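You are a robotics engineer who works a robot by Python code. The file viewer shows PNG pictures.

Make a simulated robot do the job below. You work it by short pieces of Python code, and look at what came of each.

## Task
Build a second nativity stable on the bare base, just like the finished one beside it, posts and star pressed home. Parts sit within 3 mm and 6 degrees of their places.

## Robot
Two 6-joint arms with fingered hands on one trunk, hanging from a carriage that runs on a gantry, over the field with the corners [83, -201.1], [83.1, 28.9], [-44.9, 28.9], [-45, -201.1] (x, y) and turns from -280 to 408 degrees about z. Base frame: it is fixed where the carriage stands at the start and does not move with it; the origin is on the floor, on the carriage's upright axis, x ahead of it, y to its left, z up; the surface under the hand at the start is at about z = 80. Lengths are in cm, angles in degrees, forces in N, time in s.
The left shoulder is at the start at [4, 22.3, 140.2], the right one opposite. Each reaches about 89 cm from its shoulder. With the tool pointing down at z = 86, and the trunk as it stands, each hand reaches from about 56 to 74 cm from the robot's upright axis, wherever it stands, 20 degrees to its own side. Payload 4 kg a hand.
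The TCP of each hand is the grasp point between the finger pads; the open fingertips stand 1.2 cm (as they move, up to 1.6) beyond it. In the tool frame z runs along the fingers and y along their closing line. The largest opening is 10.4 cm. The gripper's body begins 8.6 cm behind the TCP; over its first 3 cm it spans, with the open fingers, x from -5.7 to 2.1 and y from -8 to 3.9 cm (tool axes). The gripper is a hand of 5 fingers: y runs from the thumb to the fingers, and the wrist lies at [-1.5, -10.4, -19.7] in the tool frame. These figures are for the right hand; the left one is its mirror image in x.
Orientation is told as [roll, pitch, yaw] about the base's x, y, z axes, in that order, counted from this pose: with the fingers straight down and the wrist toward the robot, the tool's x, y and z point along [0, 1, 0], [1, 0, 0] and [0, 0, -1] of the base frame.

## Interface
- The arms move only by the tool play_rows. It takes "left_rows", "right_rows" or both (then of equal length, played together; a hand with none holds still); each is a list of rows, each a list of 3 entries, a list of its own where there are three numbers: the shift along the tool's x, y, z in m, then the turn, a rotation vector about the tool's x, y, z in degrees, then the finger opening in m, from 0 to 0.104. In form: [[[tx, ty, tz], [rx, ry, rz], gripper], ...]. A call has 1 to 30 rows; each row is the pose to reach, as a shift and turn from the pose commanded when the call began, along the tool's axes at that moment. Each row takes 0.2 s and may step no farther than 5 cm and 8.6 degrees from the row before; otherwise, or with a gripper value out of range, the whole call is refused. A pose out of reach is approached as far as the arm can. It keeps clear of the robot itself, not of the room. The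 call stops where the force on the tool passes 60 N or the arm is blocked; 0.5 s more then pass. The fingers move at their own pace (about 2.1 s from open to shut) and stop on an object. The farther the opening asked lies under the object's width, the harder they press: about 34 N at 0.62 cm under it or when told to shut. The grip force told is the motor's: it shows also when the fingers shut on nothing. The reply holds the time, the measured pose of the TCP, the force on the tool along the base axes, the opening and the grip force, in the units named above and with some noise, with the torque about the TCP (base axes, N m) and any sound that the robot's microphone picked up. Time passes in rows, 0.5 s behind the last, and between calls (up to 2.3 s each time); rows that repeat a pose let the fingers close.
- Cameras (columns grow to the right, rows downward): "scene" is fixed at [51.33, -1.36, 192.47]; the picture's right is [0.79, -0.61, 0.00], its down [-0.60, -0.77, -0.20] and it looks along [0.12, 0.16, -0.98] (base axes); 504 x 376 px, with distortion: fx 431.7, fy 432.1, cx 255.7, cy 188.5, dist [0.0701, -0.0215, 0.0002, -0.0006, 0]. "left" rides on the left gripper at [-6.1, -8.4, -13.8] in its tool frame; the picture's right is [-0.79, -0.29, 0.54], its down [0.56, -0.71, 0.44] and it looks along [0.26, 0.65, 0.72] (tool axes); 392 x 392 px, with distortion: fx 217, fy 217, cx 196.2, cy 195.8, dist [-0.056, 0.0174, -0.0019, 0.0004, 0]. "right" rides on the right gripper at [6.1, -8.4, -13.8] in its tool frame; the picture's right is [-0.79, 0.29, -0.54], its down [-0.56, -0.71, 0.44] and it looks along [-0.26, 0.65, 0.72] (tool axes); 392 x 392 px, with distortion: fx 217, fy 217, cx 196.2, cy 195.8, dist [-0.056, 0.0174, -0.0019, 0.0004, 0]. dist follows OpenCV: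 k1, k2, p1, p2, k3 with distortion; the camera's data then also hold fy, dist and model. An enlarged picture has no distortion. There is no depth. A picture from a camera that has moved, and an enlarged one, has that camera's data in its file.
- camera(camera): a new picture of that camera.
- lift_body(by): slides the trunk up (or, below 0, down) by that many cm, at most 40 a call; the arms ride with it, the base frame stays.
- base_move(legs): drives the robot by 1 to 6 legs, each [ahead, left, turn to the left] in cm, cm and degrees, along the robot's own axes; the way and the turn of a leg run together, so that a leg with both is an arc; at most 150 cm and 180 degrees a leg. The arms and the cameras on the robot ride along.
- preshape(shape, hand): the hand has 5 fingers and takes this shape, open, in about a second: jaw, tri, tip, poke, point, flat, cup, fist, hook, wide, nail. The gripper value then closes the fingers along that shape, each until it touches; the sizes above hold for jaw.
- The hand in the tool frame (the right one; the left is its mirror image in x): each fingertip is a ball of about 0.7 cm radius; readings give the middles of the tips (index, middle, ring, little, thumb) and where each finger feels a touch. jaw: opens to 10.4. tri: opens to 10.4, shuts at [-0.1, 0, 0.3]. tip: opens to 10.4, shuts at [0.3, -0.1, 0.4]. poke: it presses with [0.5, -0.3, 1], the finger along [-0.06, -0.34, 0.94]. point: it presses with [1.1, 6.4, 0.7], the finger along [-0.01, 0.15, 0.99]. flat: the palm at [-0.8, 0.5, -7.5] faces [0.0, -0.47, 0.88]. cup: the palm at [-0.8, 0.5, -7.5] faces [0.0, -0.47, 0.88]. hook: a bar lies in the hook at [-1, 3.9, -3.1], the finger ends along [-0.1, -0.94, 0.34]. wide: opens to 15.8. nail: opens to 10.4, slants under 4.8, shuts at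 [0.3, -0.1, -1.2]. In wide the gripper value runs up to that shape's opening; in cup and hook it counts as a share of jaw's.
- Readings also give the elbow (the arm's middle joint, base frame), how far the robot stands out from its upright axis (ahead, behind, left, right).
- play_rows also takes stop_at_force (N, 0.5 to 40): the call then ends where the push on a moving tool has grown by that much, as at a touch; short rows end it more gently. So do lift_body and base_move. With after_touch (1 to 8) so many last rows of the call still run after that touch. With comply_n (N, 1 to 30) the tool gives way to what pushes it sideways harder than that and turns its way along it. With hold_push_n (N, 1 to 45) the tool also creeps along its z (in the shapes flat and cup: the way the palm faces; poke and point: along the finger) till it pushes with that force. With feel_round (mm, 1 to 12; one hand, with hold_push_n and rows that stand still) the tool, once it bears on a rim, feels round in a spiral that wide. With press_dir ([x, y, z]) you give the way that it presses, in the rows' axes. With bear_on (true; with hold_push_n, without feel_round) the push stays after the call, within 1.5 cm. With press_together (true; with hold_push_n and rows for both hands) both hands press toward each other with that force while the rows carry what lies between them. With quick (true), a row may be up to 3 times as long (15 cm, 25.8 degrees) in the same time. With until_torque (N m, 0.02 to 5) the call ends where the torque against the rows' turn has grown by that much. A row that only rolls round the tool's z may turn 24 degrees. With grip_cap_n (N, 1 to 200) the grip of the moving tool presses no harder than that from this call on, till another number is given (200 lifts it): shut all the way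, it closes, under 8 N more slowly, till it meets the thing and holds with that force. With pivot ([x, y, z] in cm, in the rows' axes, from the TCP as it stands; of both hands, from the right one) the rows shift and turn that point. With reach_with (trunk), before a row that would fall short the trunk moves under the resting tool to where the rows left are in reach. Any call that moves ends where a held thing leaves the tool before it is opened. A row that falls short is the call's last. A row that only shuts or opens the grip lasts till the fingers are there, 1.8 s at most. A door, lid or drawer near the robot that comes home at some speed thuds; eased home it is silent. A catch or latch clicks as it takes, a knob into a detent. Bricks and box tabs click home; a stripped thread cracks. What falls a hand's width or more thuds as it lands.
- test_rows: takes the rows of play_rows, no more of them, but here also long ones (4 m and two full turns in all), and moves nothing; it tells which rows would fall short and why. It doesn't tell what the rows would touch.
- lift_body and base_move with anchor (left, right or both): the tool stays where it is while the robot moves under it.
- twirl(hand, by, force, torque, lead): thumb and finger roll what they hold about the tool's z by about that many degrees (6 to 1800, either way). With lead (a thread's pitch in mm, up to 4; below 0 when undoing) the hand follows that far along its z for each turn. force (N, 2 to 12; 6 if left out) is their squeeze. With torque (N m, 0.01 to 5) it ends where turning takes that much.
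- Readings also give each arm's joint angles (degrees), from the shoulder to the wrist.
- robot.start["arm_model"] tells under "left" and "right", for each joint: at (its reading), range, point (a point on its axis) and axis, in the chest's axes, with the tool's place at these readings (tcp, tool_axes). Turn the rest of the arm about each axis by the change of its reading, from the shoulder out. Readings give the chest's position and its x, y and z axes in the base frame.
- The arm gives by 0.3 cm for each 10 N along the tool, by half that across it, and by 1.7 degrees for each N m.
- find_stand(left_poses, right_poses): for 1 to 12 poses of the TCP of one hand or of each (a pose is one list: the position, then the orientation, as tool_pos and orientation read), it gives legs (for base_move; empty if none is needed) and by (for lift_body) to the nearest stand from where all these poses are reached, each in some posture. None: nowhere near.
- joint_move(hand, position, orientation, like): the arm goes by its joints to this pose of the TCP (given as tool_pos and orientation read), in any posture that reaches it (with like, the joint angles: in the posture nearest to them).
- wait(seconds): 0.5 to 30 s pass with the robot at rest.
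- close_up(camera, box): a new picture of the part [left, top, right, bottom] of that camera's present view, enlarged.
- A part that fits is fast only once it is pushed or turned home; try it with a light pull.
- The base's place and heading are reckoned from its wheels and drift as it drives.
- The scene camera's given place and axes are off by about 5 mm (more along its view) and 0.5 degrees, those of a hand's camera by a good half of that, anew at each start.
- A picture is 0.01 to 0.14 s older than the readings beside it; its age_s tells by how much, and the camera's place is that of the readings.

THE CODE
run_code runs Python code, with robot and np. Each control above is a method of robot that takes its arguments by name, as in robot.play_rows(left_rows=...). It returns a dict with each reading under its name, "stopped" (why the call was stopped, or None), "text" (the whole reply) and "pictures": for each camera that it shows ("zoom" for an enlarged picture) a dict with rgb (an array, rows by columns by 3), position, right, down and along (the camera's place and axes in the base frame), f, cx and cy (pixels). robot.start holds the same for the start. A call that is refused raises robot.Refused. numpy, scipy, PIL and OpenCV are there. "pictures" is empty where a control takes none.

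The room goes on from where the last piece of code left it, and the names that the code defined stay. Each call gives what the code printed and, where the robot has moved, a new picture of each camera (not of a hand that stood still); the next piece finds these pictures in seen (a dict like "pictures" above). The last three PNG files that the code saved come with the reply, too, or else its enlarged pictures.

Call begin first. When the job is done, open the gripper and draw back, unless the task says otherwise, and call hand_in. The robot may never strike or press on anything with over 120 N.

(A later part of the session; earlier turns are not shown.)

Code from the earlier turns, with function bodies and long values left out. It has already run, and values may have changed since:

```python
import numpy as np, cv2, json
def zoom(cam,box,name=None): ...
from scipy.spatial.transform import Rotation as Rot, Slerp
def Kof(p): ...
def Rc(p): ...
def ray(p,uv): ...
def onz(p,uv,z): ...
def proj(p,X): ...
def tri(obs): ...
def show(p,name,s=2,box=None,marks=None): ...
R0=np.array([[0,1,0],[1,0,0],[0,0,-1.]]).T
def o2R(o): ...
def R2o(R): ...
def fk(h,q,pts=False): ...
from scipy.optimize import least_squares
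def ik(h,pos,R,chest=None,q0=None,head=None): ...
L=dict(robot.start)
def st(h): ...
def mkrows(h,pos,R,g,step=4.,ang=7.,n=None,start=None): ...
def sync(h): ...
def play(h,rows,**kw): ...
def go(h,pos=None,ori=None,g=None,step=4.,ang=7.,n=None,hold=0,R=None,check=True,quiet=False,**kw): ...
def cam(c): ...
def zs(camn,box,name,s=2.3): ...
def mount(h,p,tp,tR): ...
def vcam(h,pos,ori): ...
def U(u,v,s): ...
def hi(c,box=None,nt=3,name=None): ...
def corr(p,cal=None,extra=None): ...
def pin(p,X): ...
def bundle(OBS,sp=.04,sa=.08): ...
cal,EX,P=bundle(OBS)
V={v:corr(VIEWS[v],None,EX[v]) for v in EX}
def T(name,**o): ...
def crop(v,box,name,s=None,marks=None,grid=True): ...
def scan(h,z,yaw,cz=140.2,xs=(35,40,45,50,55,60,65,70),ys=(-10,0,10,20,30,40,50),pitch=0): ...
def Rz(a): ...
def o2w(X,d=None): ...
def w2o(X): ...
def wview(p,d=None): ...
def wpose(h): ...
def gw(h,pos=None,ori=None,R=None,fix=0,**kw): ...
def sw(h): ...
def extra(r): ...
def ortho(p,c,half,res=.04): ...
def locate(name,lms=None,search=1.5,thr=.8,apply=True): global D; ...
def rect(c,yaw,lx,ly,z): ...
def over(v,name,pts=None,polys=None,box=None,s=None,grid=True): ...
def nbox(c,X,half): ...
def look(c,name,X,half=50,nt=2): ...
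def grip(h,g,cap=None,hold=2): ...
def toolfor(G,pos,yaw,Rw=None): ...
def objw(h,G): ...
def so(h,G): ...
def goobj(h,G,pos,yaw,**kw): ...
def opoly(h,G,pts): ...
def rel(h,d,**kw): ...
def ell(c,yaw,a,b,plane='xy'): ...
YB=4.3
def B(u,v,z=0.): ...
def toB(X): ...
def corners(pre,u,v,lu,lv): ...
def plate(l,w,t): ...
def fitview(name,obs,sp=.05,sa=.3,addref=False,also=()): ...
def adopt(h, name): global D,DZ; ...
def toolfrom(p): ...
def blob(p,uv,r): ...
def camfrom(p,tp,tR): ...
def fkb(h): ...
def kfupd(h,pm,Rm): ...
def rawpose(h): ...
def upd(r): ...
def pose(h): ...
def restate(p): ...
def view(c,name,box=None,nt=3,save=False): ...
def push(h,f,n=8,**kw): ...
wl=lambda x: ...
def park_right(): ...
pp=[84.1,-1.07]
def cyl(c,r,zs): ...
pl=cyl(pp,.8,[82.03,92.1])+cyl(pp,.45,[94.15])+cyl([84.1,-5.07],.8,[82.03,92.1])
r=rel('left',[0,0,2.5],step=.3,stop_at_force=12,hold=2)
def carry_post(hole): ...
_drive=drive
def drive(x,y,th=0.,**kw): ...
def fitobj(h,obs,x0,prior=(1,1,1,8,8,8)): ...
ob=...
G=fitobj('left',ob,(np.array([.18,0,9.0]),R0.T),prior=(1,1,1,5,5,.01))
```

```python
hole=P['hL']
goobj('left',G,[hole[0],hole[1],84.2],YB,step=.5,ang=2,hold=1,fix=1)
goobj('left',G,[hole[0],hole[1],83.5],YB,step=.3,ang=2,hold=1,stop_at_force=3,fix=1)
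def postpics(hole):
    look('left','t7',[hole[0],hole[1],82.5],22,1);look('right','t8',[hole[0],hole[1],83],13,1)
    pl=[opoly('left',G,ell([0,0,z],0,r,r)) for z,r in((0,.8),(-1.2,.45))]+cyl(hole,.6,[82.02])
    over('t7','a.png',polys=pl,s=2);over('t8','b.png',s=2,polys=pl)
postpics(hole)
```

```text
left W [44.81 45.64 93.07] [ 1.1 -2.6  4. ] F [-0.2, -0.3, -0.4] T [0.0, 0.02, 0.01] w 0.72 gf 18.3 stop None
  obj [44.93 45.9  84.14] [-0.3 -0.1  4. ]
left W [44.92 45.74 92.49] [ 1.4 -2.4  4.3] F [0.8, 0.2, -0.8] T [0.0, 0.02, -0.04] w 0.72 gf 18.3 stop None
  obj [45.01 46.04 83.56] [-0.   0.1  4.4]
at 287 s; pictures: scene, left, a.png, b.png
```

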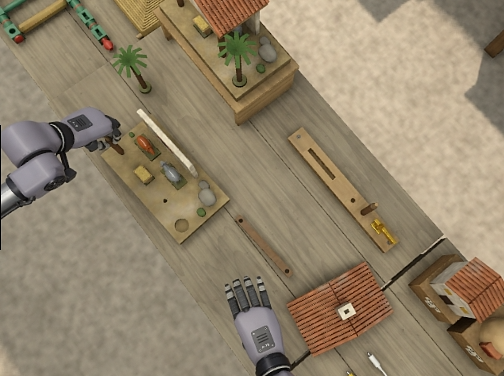

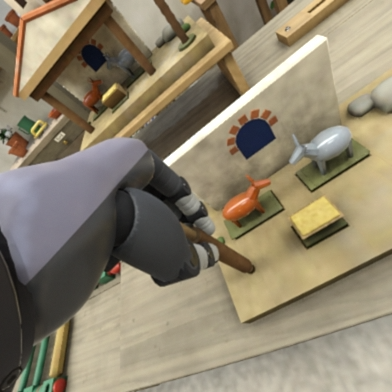

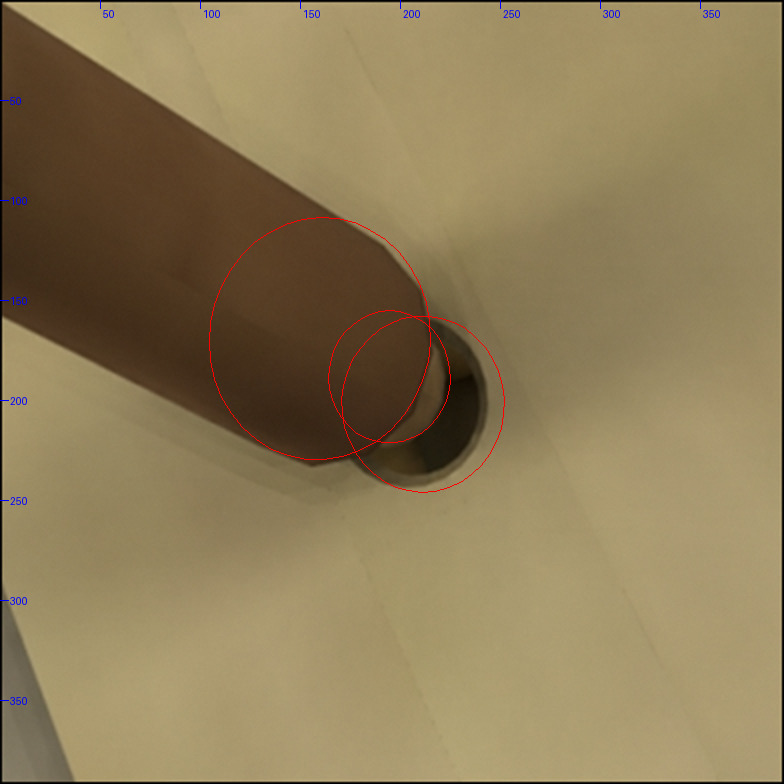

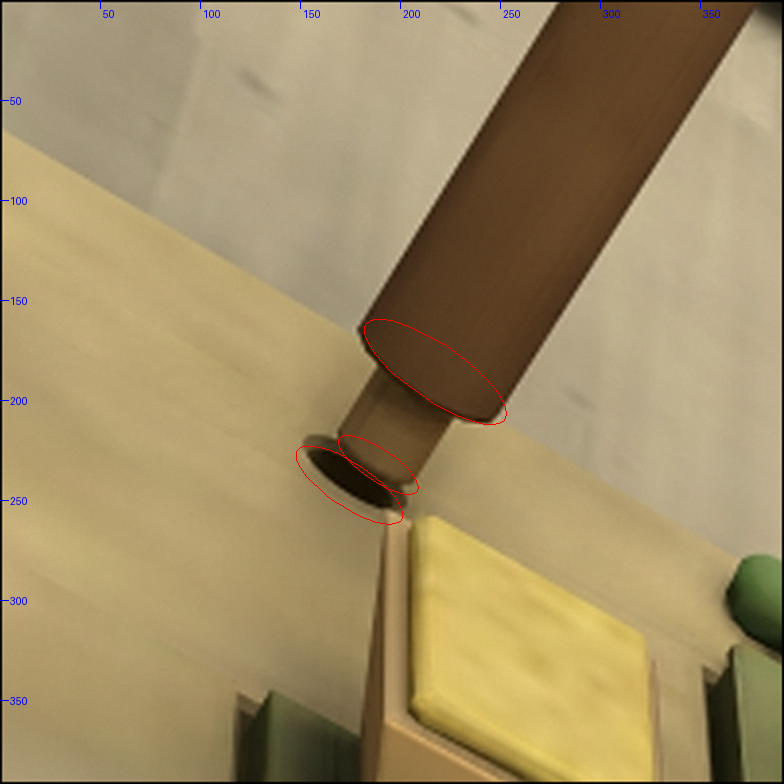

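```python
rel('left',[-.1,.03,-.1],n=1,hold=1);so('left',G)
r=rel('left',[0,0,-1.6],step=.12,stop_at_force=4);so('left',G);extra(r)
postpics(hole)
```

```text
left W [44.71 45.68 92.33] [ 1.4 -2.4  4.3] F [0.0, -0.6, 0.5] T [-0.03, -0.02, 0.01] w 0.72 gf 18.0 stop None
  obj [44.79 45.98 83.4 ] [-0.   0.1  4.4]
left W [44.76 45.77 91.11] [ 1.4 -2.4  4.3] F [0.9, 3.0, -0.2] T [0.01, 0.0, 0.01] w 0.72 gf 18.4 stop stopped in row 13 (left hand): the force on the tool changed by as much as was asked; the commanded pose now lies on the row's line, as far along as the tool got
  obj [44.85 46.08 82.18] [0.1 0.1 4.4]
    left_fingertips: [[-0.59, 0.84, 0.45], [1.05, 1.03, 0.38], [2.7, -0.4, -6.58], [4.29, -0.64, -7.07], [0.02, -1.23, 0.17]]
    left_touch: [[-0.23, 0.58, 0.45], [0.65, 0.77, 0.35], -, -, [0.13, -0.73, 0.27]]
    left joints allow a turn about the tool's z of: [150.0, -160.0]
    heard: snap
    stops so far: 1
    stopped in row 13 (left hand): the force on the tool changed by as much as was asked; the commanded pose now lies on the row's line, as far along as the tool got
at 290 s; pictures: scene, left, a.png, b.png
```

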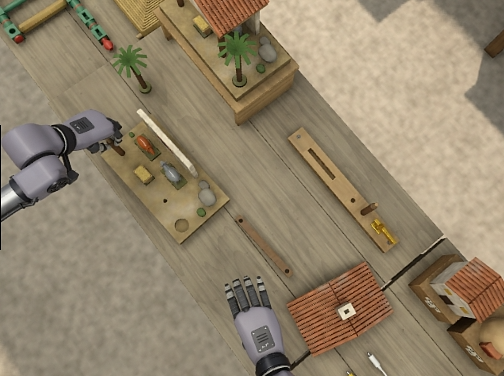

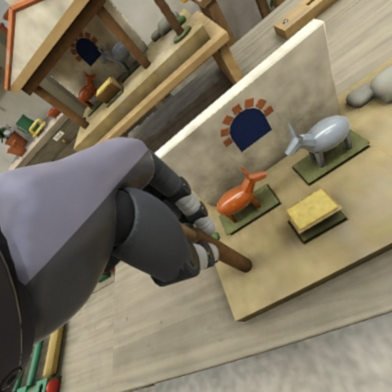

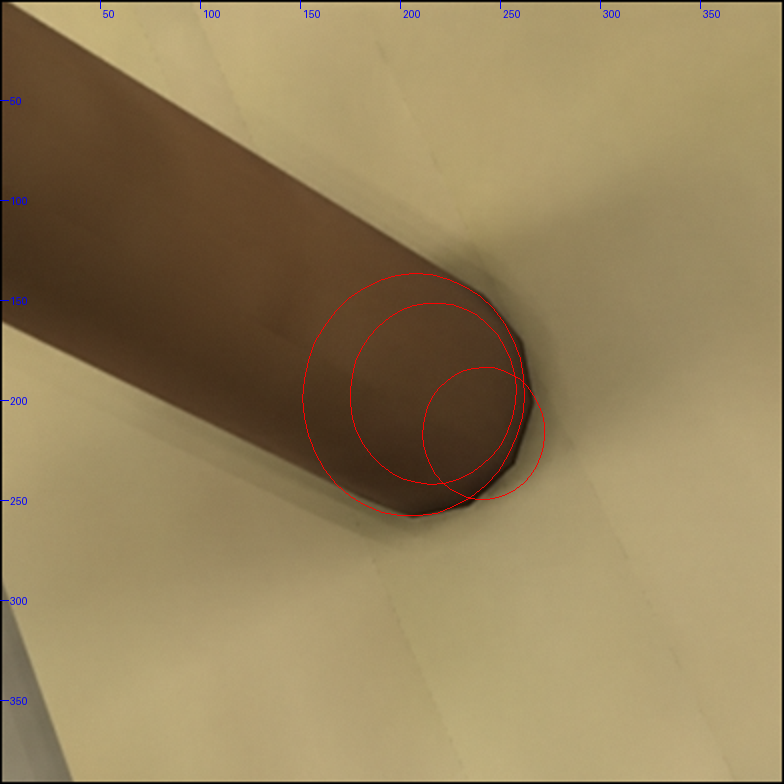

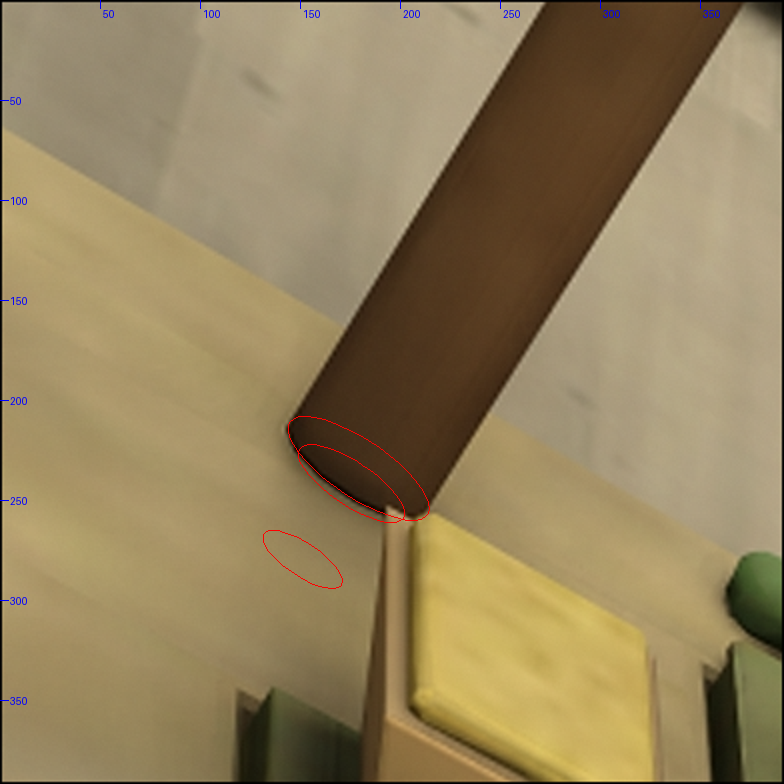

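```python
push('left',16,10,comply_n=2);so('left',G)
push('left',1,6,comply_n=2);so('left',G)
r=rel('left',[0,0,.5],step=.06,stop_at_force=4);so('left',G);extra(r)
postpics(hole)
```

```text
left W [44.94 45.79 90.95] [ 1.5 -3.2  4.3] F [-1.9, -1.4, 14.8] T [-0.01, 0.02, 0.0] w 0.79 gf 17.8 stop None
    left_mean force: [-2.83, -0.33, 14.24]
    left_fingertips: [[-0.46, 0.72, 0.29], [0.97, 0.95, 0.32], [2.7, -0.4, -6.58], [4.29, -0.64, -7.07], [-0.01, -1.3, 0.3]]
    left_touch: [[-0.29, 0.41, 0.38], [0.74, 0.67, 0.38], -, -, [0.12, -0.84, 0.31]]
    right_mean force: [0.02, 0.11, 0.13]
    left joints allow a turn about the tool's z of: [170.0, -160.0]
    stops so far: 1
  obj [45.14 46.12 82.02] [ 0.1 -0.6  4.4]
left W [44.8  45.76 91.  ] [ 1.4 -2.8  4.3] F [1.6, 0.3, 2.5] T [0.06, -0.02, 0.04] w 0.73 gf 17.8 stop None
    left_mean force: [2.2, 0.96, 3.42]
    left_fingertips: [[-0.46, 0.72, 0.29], [0.95, 0.91, 0.43], [2.7, -0.4, -6.58], [4.29, -0.64, -7.07], [0.04, -1.13, 0.19]]
    left_touch: [[-0.24, 0.54, 0.29], [0.67, 0.56, 0.41], -, -, [0.08, -0.82, 0.27]]
    right_mean force: [0.38, 0.06, -0.01]
    left joints allow a turn about the tool's z of: [150.0, -160.0]
    stops so far: 1
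  obj [44.95 46.08 82.07] [ 0.1 -0.3  4.4]
left W [44.8  45.73 91.06] [ 1.4 -2.7  4.4] F [1.0, 0.0, -0.6] T [-0.01, -0.01, 0.0] w 0.7 gf 17.0 stop stopped in row 7 (left hand): the force on the tool changed by as much as was asked; the commanded pose now lies on the row's line, as far along as the tool got
  obj [44.94 46.05 82.13] [ 0.1 -0.2  4.4]
    left_fingertips: [[-0.65, 0.85, 0.33], [0.95, 0.91, 0.43], [2.7, -0.4, -6.58], [4.29, -0.64, -7.07], [0.04, -1.13, 0.19]]
    left_touch: [[-0.29, 0.59, 0.37], [0.75, 0.59, 0.41], -, -, [0.09, -0.79, 0.35]]
    left joints allow a turn about the tool's z of: [150.0, -160.0]
    stops so far: 1
    stopped in row 7 (left hand): the force on the tool changed by as much as was asked; the commanded pose now lies on the row's line, as far along as the tool got
at 296 s; pictures: scene, a.png, b.png
```

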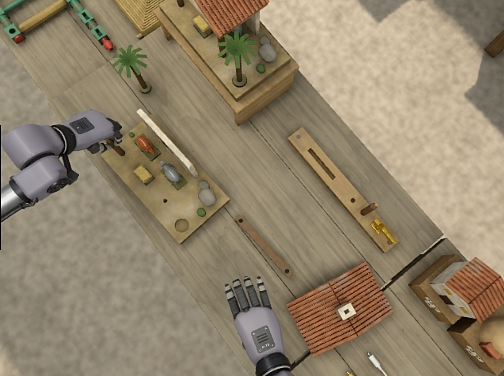

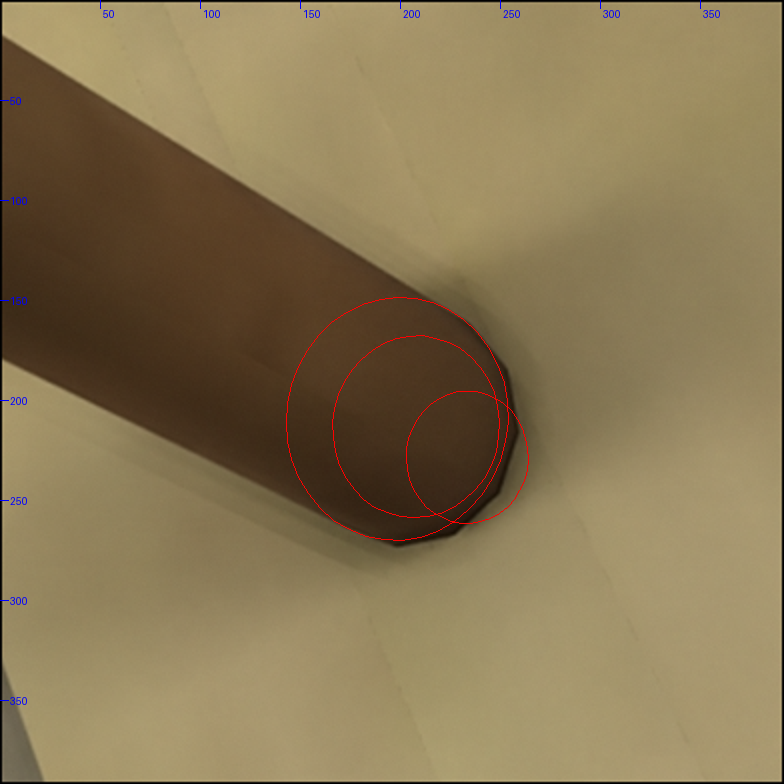

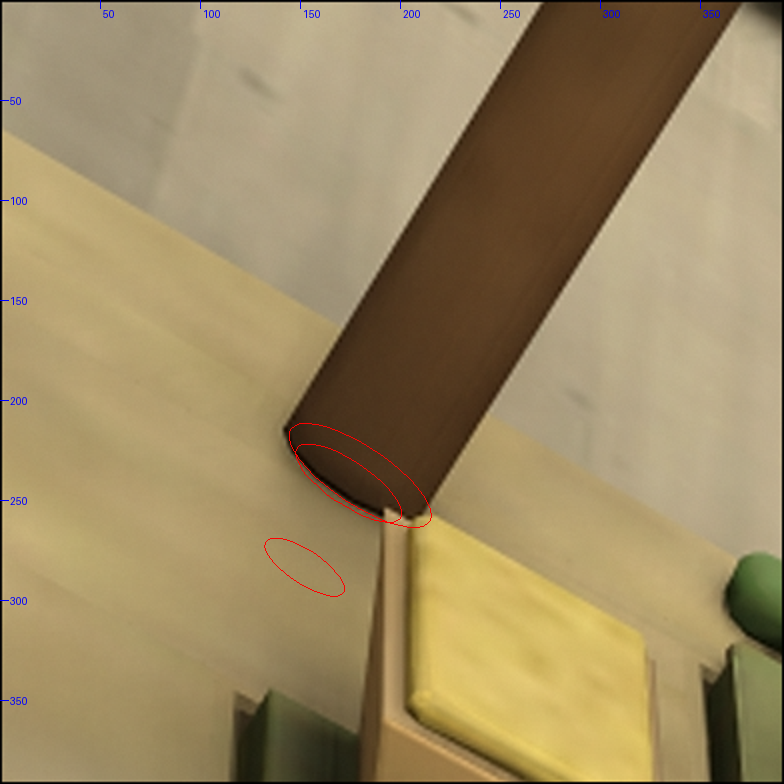

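```python
r=rel('left',[0,0,.5],step=.06,stop_at_force=3);so('left',G);extra(r)
r=upd(robot.wait(seconds=.6));print(L['left_mean force'])
look('right','t8',[hole[0],hole[1],83],13,1);over('t8','b.png',s=2)
```

```text
left W [44.78 45.74 91.06] [ 1.4 -2.7  4.4] F [0.4, 0.1, -0.3] T [0.04, -0.03, -0.03] w 0.7 gf 18.3 stop stopped in row 3 (left hand): the force on the tool changed by as much as was asked; the commanded pose now lies on the row's line, as far along as the tool got
  obj [44.91 46.06 82.13] [ 0.1 -0.2  4.4]
    left_fingertips: [[-0.65, 0.85, 0.33], [0.95, 0.91, 0.43], [2.7, -0.4, -6.58], [4.29, -0.64, -7.07], [0.0, -1.21, 0.31]]
    left_touch: [[-0.31, 0.53, 0.4], [0.69, 0.6, 0.35], -, -, [0.13, -0.7, 0.31]]
    left joints allow a turn about the tool's z of: [150.0, -160.0]
    stops so far: 1
    stopped in row 3 (left hand): the force on the tool changed by as much as was asked; the commanded pose now lies on the row's line, as far along as the tool got
[1.11, 0.12, -0.62]
at 298 s; pictures: scene, b.png
```

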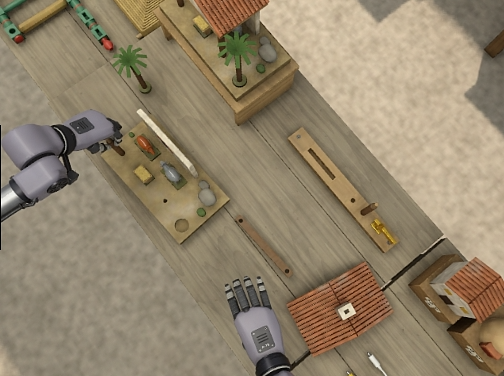

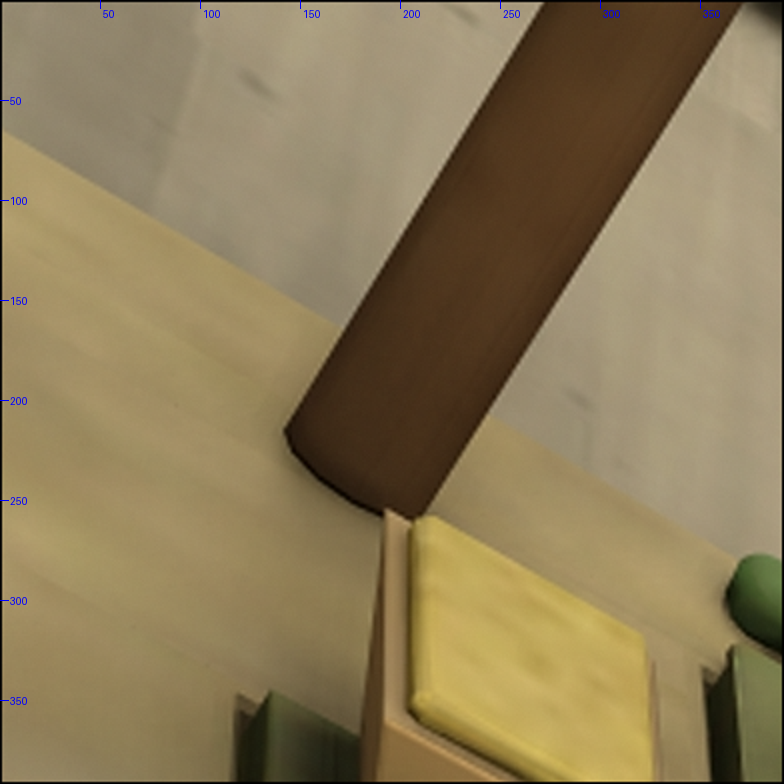

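```python
grip('left',.032,hold=1)
rel('left',[0,0,5],step=.7,stop_at_force=4);gw('left',[50,45,103],[0,0,0])
park_right()
drive(12,-36);drive(29,-36)
pp=[84.1,-5.07]
gw('left',[pp[0],pp[1]-.15,98],[0,0,0],fix=1)
look('left','t7',[pp[0],pp[1]-2,88],60,2);look('right','t8',[pp[0],pp[1]-2,88],40,2)
pl=cyl(pp,.8,[82.03,92.05])+cyl(pp,.45,[94.15])
over('t7','a.png',polys=pl);over('t8','b.png',polys=pl)
```

```text
left W [44.74 45.71 91.03] [ 1.4 -2.6  4.4] F [-0.1, 0.3, -1.2] T [0.0, 0.02, -0.03] w 3.35 gf 0.0 stop None
    left_mean force: [0.26, 0.11, -0.19]
    left_fingertips: [[-0.82, 2.28, 0.45], [1.04, 2.29, 0.36], [2.61, -0.74, -5.61], [4.21, -0.9, -6.3], [0.0, -2.44, 0.21]]
    right_mean force: [-0.09, -0.06, 0.08]
    left joints allow a turn about the tool's z of: [150.0, -160.0]
    stops so far: 1
left W [44.68 45.78 96.11] [ 1.4 -2.6  4.4] F [0.7, 0.9, -0.6] T [0.06, -0.01, 0.0] w 3.34 gf 0.1 stop None
left W [ 50.05  44.86 102.95] [-0.1  0.1 -0. ] F [-0.4, 0.1, -0.7] T [0.03, 0.01, 0.03] w 3.34 gf 0.0 stop None
right W [ 39.09 -10.46 110.04] [  0.1 -10.3  49.8] F [0.1, 0.3, -0.6] T [0.0, 0.01, 0.01] w 10.37 gf 0.1 stop None
drive [10.87, -32.82, -0.7] [11.0, -32.45, 147.12] [0.9999, -0.0119, 0.0] stopped in leg 1: the robot was blocked (the scanner: something stands in the base's way); the commanded pose is now the measured one
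Traceback (most recent call last):
  File "code69", line 5, in <module>
    drive(12,-36);drive(29,-36)
    ~~~~~^^^^^^^^
  File "code64", line 5, in drive
    if r['stopped']: raise RuntimeError('drive stopped')
                     ^^^^^^^^^^^^^^^^^^^^^^^^^^^^^^^^^^^
RuntimeError: drive stopped
at 311 s; pictures: scene, right, left
```

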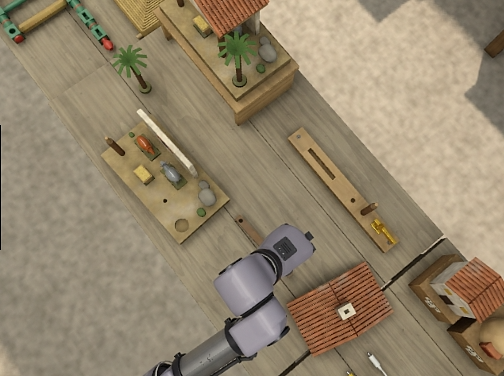

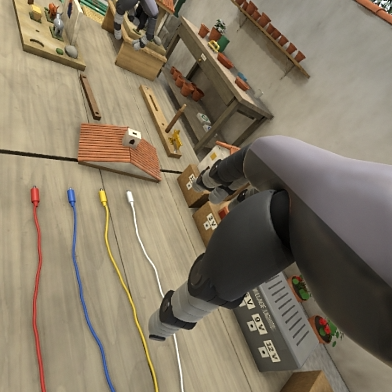

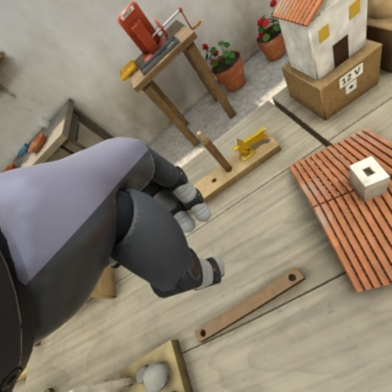

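```python
print(L['right_elbow'],L['stands out'],L['right_joint angles'])
drive(11,-10)
r=gw('right',[45,-38,112],[0,-30,-30])
r=gw('right',[40,-38,112],[0,-30,-70])
print(L['right_elbow'],L['stands out'],L['right_joint angles'])
view('right','t9',None,2);over('t9','a.png')
```

```text
[10.55, -75.33, 119.38] [55.1, 9.4, 37.3, 50.5] [-14.5, 36.4, 0.0, 136.0, 56.1, -68.7, -22.1]
drive [11.38, -9.89, -0.2] [10.96, -9.73, 147.17] [1.0, -0.0081, 0.0] None
NOT MOVED: right hand would fall short: row 6, 7, 9, 10, 11, 12 (row 6: joint 3 at its end (1 is at the shoulder); short by 0.4 cm and 3.0 degrees; the last pose is in reach with the trunk moved by 5.0 cm; with reach_with the robot looks for a place from which the rows are in reach)
right fingertips at the last pose, as now bent (base frame): [[50.1, -39.6, 114.6], [49.1, -41.5, 114.5], [47.9, -43.2, 114.9], [45.6, -44.7, 116.2], [40.7, -35.5, 108.8]]
NOT MOVED: right hand would fall short: row 5, 6, 7, 8, 9, 10, 11, 12, 13, 14, 15, 16, 17, 18 (row 5: joint 3 at its end (1 is at the shoulder); short by 0.8 cm and 7.0 degrees; the last pose is in reach with the trunk moved by -60.0 cm; with reach_with the robot looks for a place from which the rows are in reach)
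right fingertips at the last pose, as now bent (base frame): [[42.8, -42.4, 114.6], [40.9, -43.3, 114.5], [38.9, -43.8, 114.9], [36.2, -43.5, 116.3], [38.3, -33.3, 108.8]]
[10.53, -52.57, 119.63] [55.1, 9.4, 37.3, 50.4] [-14.5, 36.4, 0.0, 136.0, 56.1, -68.7, -22.1]
at 313 s; pictures: scene, right, left, a.png
```

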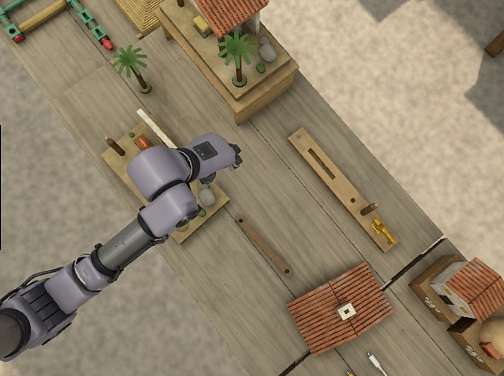

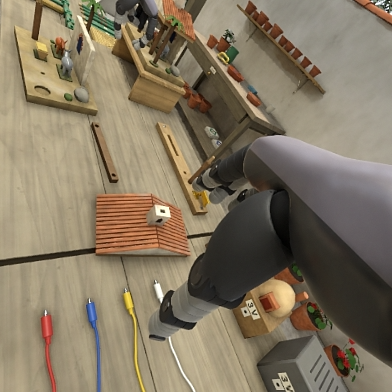

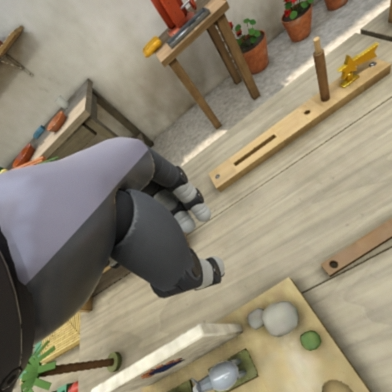

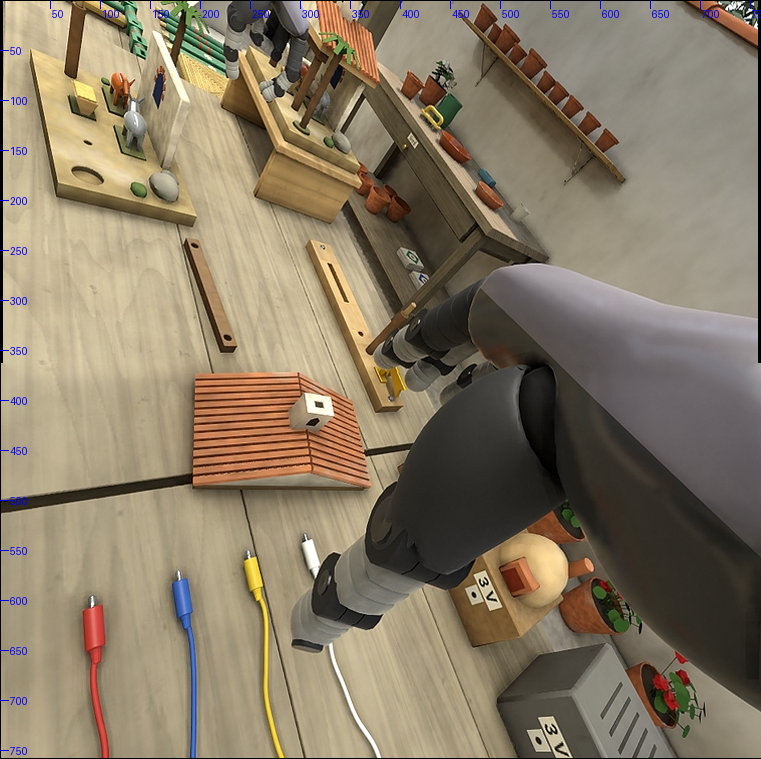

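```python
r=gw('right',[62,-36,108],[0,-10,0])
r=gw('right',[56,-42,108],[0,-25,-80])
print(L['right_elbow'],L['stands out'],L['right_joint angles'])
view('right','t9',None,2);over('t9','a.png',pts=[[8,-86,119],[8,-86,80],[8,-86,0]])
```

```text
right W [ 61.94 -35.89 107.95] [-0.3 -9.9  0.3] F [1.0, 0.0, -0.3] T [-0.01, -0.03, -0.02] w 10.37 gf 0.1 stop None
NOT MOVED: right hand would fall short: row 4, 5, 6, 7, 8, 9, 10, 11, 12 (row 4: the arm would meet the robot's body; short by 0.8 cm and 8.0 degrees; another posture of the arm reaches the last pose; with reach_with the robot looks for a place from which the rows are in reach)
right fingertips at the last pose, as now bent (base frame): [[58.1, -47.2, 110.1], [56.0, -47.7, 110.1], [53.9, -47.9, 110.4], [51.4, -47.2, 111.9], [55.2, -36.9, 105.3]]
[20.01, -30.39, 112.79] [58.5, 9.4, 37.3, 32.0] [3.9, -2.8, 0.0, 115.9, -1.8, -72.9, -2.1]
at 315 s; pictures: scene, right, a.png
```

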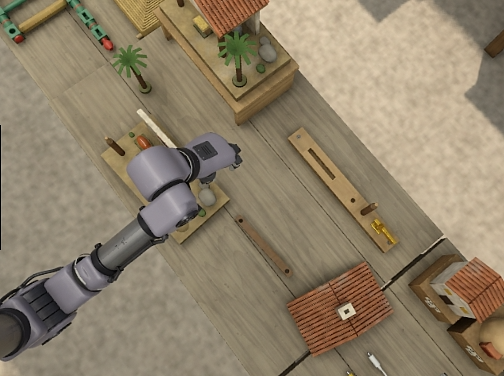

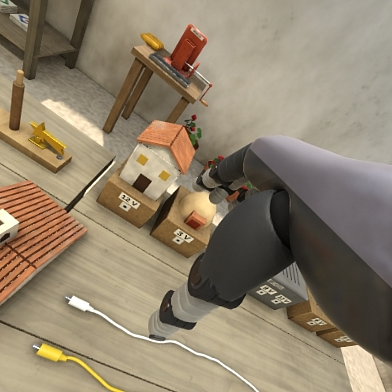

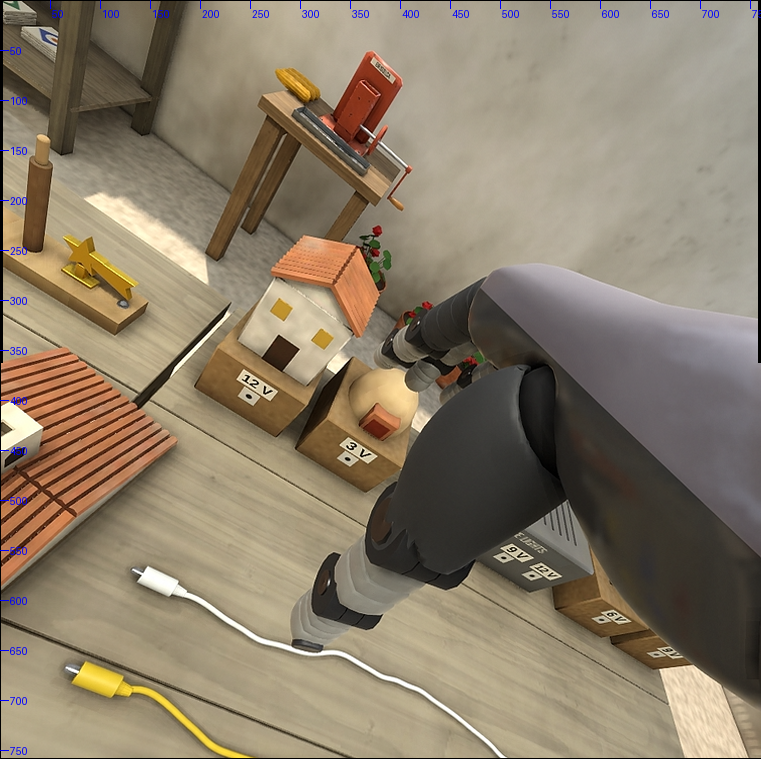

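```python
def park_right():
    cx,cy=L['chest position'][:2]
    gw('right',[cx+46,cy-25,112],[0,0,8]);print(L['stands out'])
park_right()
drive(22,-20);drive(29,-36)
pp=[84.1,-5.07]
gw('left',[pp[0],pp[1]-.15,98],[0,0,0],fix=1)
look('left','t7',[pp[0],pp[1]-2,88],60,2)
pl=cyl(pp,.8,[82.03,92.05])+cyl(pp,.45,[94.15])
over('t7','a.png',polys=pl)
```

```text
right W [ 57.06 -34.48 112.  ] [ 0.4 -0.3  7.9] F [-0.3, -0.4, -0.5] T [-0.03, -0.02, 0.0] w 10.38 gf 0.0 stop None
[55.1, 9.4, 37.3, 31.5]
drive [22.13, -19.89, -0.4] [22.11, -19.93, 146.95] [1.0, -0.0092, 0.0001] None
drive [29.38, -35.88, -0.6] [29.05, -35.92, 147.11] [0.9999, -0.0108, 0.0001] None
left W [84.05 -5.09 97.99] [ 0.3 -0.1  0.2] F [0.0, 0.6, 0.1] T [-0.03, -0.02, -0.01] w 3.34 gf 0.0 stop None
at 321 s; pictures: scene, right, left, a.png
```

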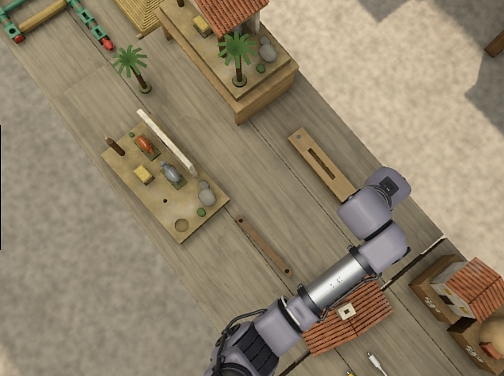

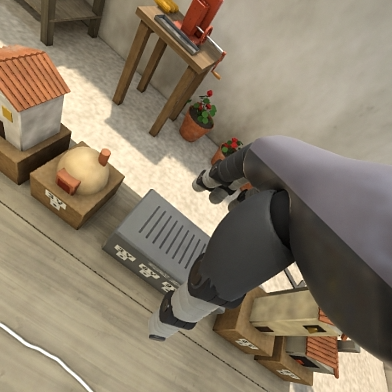

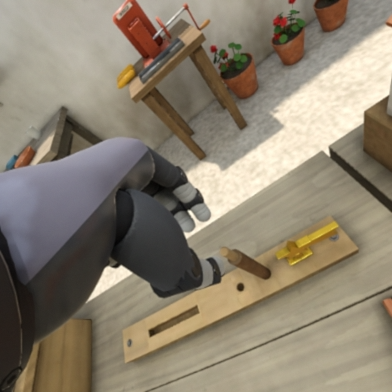

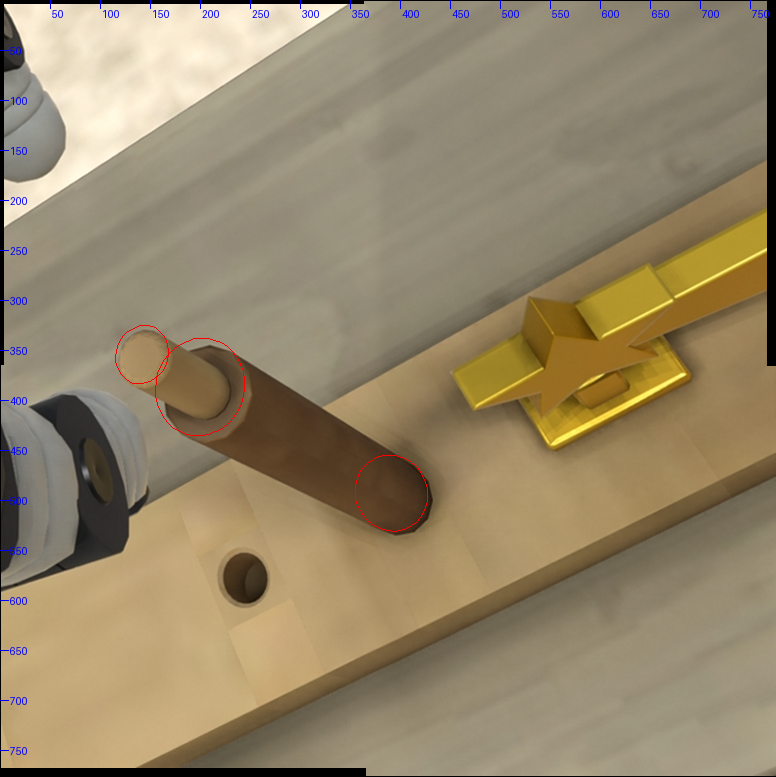

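```python
gw('left',[pp[0]+.0,pp[1]-.14,94],[0,0,0],step=1,stop_at_force=3,fix=1)
r=gw('left',[pp[0]+.0,pp[1]-.14,90.9],[0,0,0],step=.4,stop_at_force=3,fix=1)
grip('left',0.0,18)
r=rel('left',[0,0,3.5],step=.25,stop_at_force=12,hold=1);extra(r)
assert r['stopped'] is None and L['left_width']>.4
hole=P['hR']
gw('left',[84.1,-5,101],[0,0,0],step=1.5)
gw('left',[73,-3,101],[0,0,2],step=2)
drive(2,-20);drive(2,-3)
gw('left',[hole[0],hole[1]-.15,101],[0,0,4.3],step=2)
cx,cy=L['chest position'][:2]
gw('right',[48,cy-17,97],[0,-22,75],hold=1)
gw('left',[hole[0],hole[1]-.15,93.5],[0,0,4.3],step=1,stop_at_force=3,hold=1,fix=1)
look('left','t7',[hole[0],hole[1],85],50,2);look('right','t8',[hole[0],hole[1],88],40,2)
over('t7','a.png',polys=cyl(hole,.6,[82.02]));over('t8','b.png',polys=cyl(hole,.6,[82.02]),pts=[P[k] for k in('bFL','MFR','MBR','DFR','DFL','OFL','hR')])
```

```text
left W [84.2  -5.23 93.97] [-0.4 -0.1 -0.1] F [-0.2, -0.3, 0.9] T [0.03, -0.02, 0.04] w 3.34 gf 0.0 stop None
left W [84.14 -5.28 90.95] [ 0.1 -0.3 -0.2] F [-1.0, 0.5, -0.3] T [-0.01, 0.05, 0.03] w 3.34 gf 0.0 stop None
left W [84.16 -5.27 90.96] [ 0.1 -0.3 -0.1] F [-0.4, 0.0, 0.1] T [0.02, 0.01, 0.01] w 0.77 gf 14.4 stop None
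    left_mean force: [0.05, 0.06, 0.02]
    left_fingertips: [[-0.6, 0.72, 0.42], [0.97, 0.96, 0.42], [2.57, -0.74, -6.1], [4.26, -0.86, -6.6], [0.03, -1.35, 0.2]]
    left_touch: [[-0.29, 0.53, 0.42], [0.67, 0.62, 0.42], -, -, [0.12, -0.93, 0.29]]
    right_mean force: [0.0, 0.19, -0.03]
    left joints allow a turn about the tool's z of: [90.0, -110.0]
    stops so far: 2
left W [84.17 -5.2  94.35] [ 0.1 -0.4 -0.1] F [0.8, 0.1, -0.5] T [0.01, 0.0, -0.02] w 0.66 gf 18.4 stop None
    left_fingertips: [[-0.6, 0.72, 0.42], [0.97, 0.96, 0.42], [2.71, -0.42, -6.61], [4.36, -0.74, -7.0], [0.03, -1.26, 0.26]]
    left_touch: [[-0.29, 0.51, 0.37], [0.69, 0.55, 0.41], -, -, [0.12, -0.77, 0.29]]
    left joints allow a turn about the tool's z of: [100.0, -130.0]
    stops so far: 2
left W [ 84.03  -5.02 100.98] [0.  0.3 0.4] F [-0.4, 0.4, -0.8] T [-0.01, 0.0, 0.0] w 0.66 gf 17.6 stop None
left W [ 73.07  -3.09 101.12] [-0.4 -0.1  1.8] F [0.2, 0.5, -0.4] T [0.0, 0.02, -0.01] w 0.66 gf 17.8 stop None
drive [2.6, -19.83, -0.8] [2.52, -19.84, 147.0] [0.9999, -0.0123, -0.0002] None
drive [1.97, -2.64, -0.0] [1.94, -2.74, 147.11] [1.0, -0.0002, 0.0] None
left W [ 46.15  28.71 100.89] [0.  0.4 4.2] F [0.0, 0.1, 0.0] T [0.01, -0.01, 0.0] w 0.65 gf 17.6 stop None
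right W [ 48.03 -19.67  97.11] [ -0.3 -22.   75.1] F [0.4, -0.1, 0.5] T [-0.01, -0.01, 0.02] w 10.38 gf 0.0 stop None
left W [46.11 28.74 93.4 ] [-0.1 -0.3  4.1] F [0.2, 0.4, -0.7] T [-0.01, 0.03, 0.0] w 0.67 gf 17.9 stop None
at 347 s; pictures: scene, right, left, a.png, b.png
```

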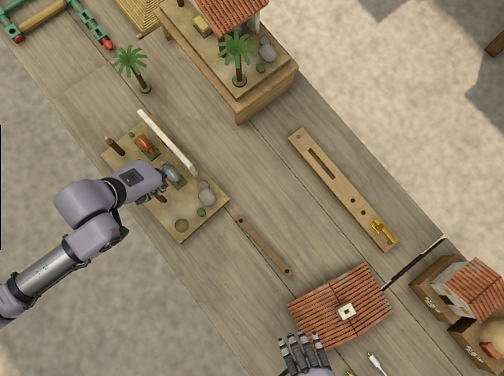

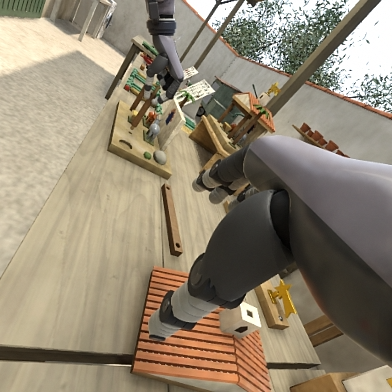

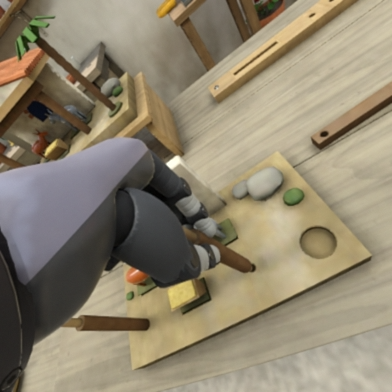

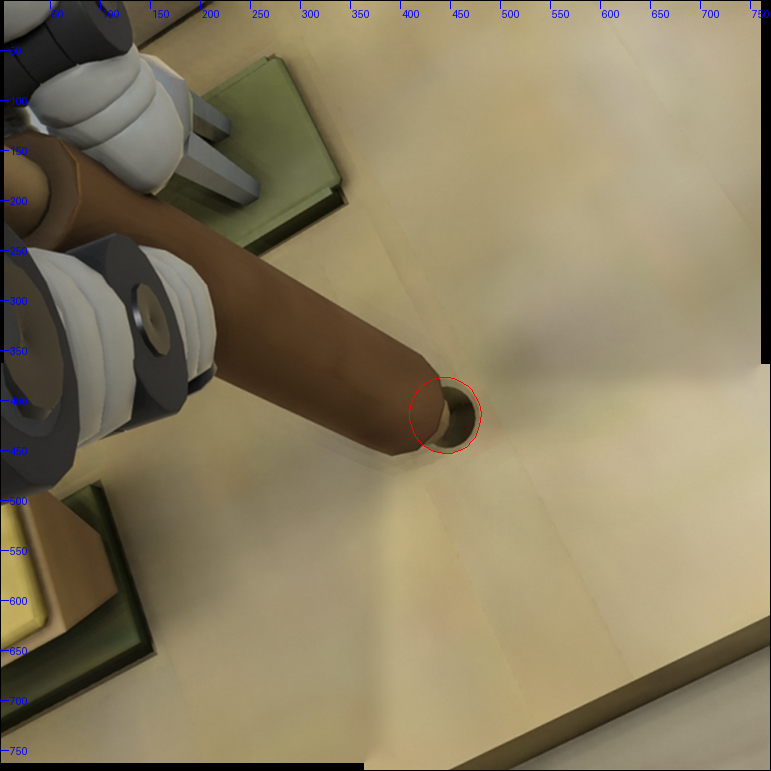

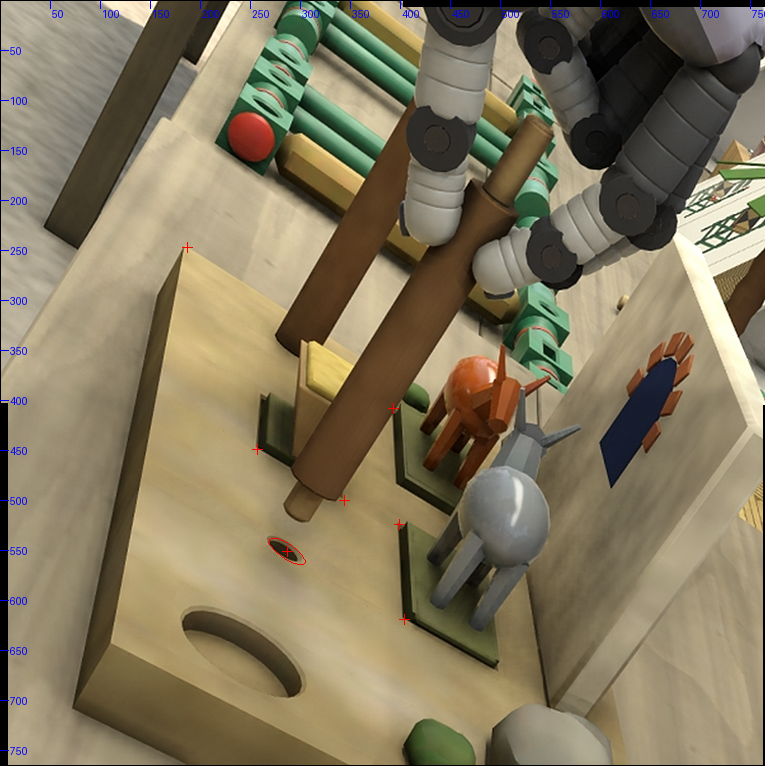

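```python
fitview('t8',dict(bFL=(186,246),hR=(285,550),MFR=(257,449),DFL=(399,523),DFR=(403,619),bFR=(110,643)))
fitview('t7',dict(hR=(446,417),DFR=(348,204),MFR=(157,654),MBR=(101,480)),sp=.1,sa=.1,also=['t8']);adopt('left','t7')
ob=[('t7',.78,uv) for uv in[(420,355),(245,249),(152,195),(385,453),(215,375)]]+[('t8',.78,uv) for uv in[(292,467),(435,245),(338,497),(477,287)]]+[('t8',[0,0,12.15],(540,126)),('t8',[0,0,-1.15],(297,513))]
G=fitobj('left',ob,(np.array([.18,0,9.0]),R0.T),prior=(1,1,1,5,5,.01));print(hole)
goobj('left',G,[hole[0],hole[1],84.2],YB,step=.5,ang=2,hold=1,fix=1)
goobj('left',G,[hole[0],hole[1],83.5],YB,step=.3,ang=2,hold=1,stop_at_force=3,fix=1)
postpics(hole)
```

```text
fitview t8 [ 0.02  0.01  0.01  0.    0.05 -0.08] rms 1.2
fitview t7 [ 0.01 -0.02 -0.02 -0.    0.01 -0.01] rms 1.6
adopt [ 0.01 -0.02 -0.02]
fit res(cm) [-0.02  0.01 -0.   -0.   -0.01  0.01 -0.09 -0.04  0.05  0.02  0.05 -0.
 -0.02] sd [0.04 0.02 0.04 0.37 0.21 0.01]
in tool [ 0.09 -0.32  8.9 ] world [45.87 28.8  84.48] [-1.29  0.89  4.12]
[46.15 28.86 82.02]
left W [46.23 28.56 93.08] [ 0.9 -1.3  4.6] F [0.0, 0.1, 1.1] T [-0.02, -0.06, 0.02] w 0.65 gf 18.5 stop None
  obj [46.09 28.78 84.18] [-0.2 -0.1  4.6]
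left W [46.31 28.66 92.36] [ 1.5 -1.2  4.4] F [0.1, -0.1, -0.1] T [-0.01, 0.01, 0.0] w 0.65 gf 17.4 stop None
  obj [46.15 28.97 83.46] [ 0.3 -0.   4.4]
at 350 s; pictures: scene, left, a.png, b.png
```

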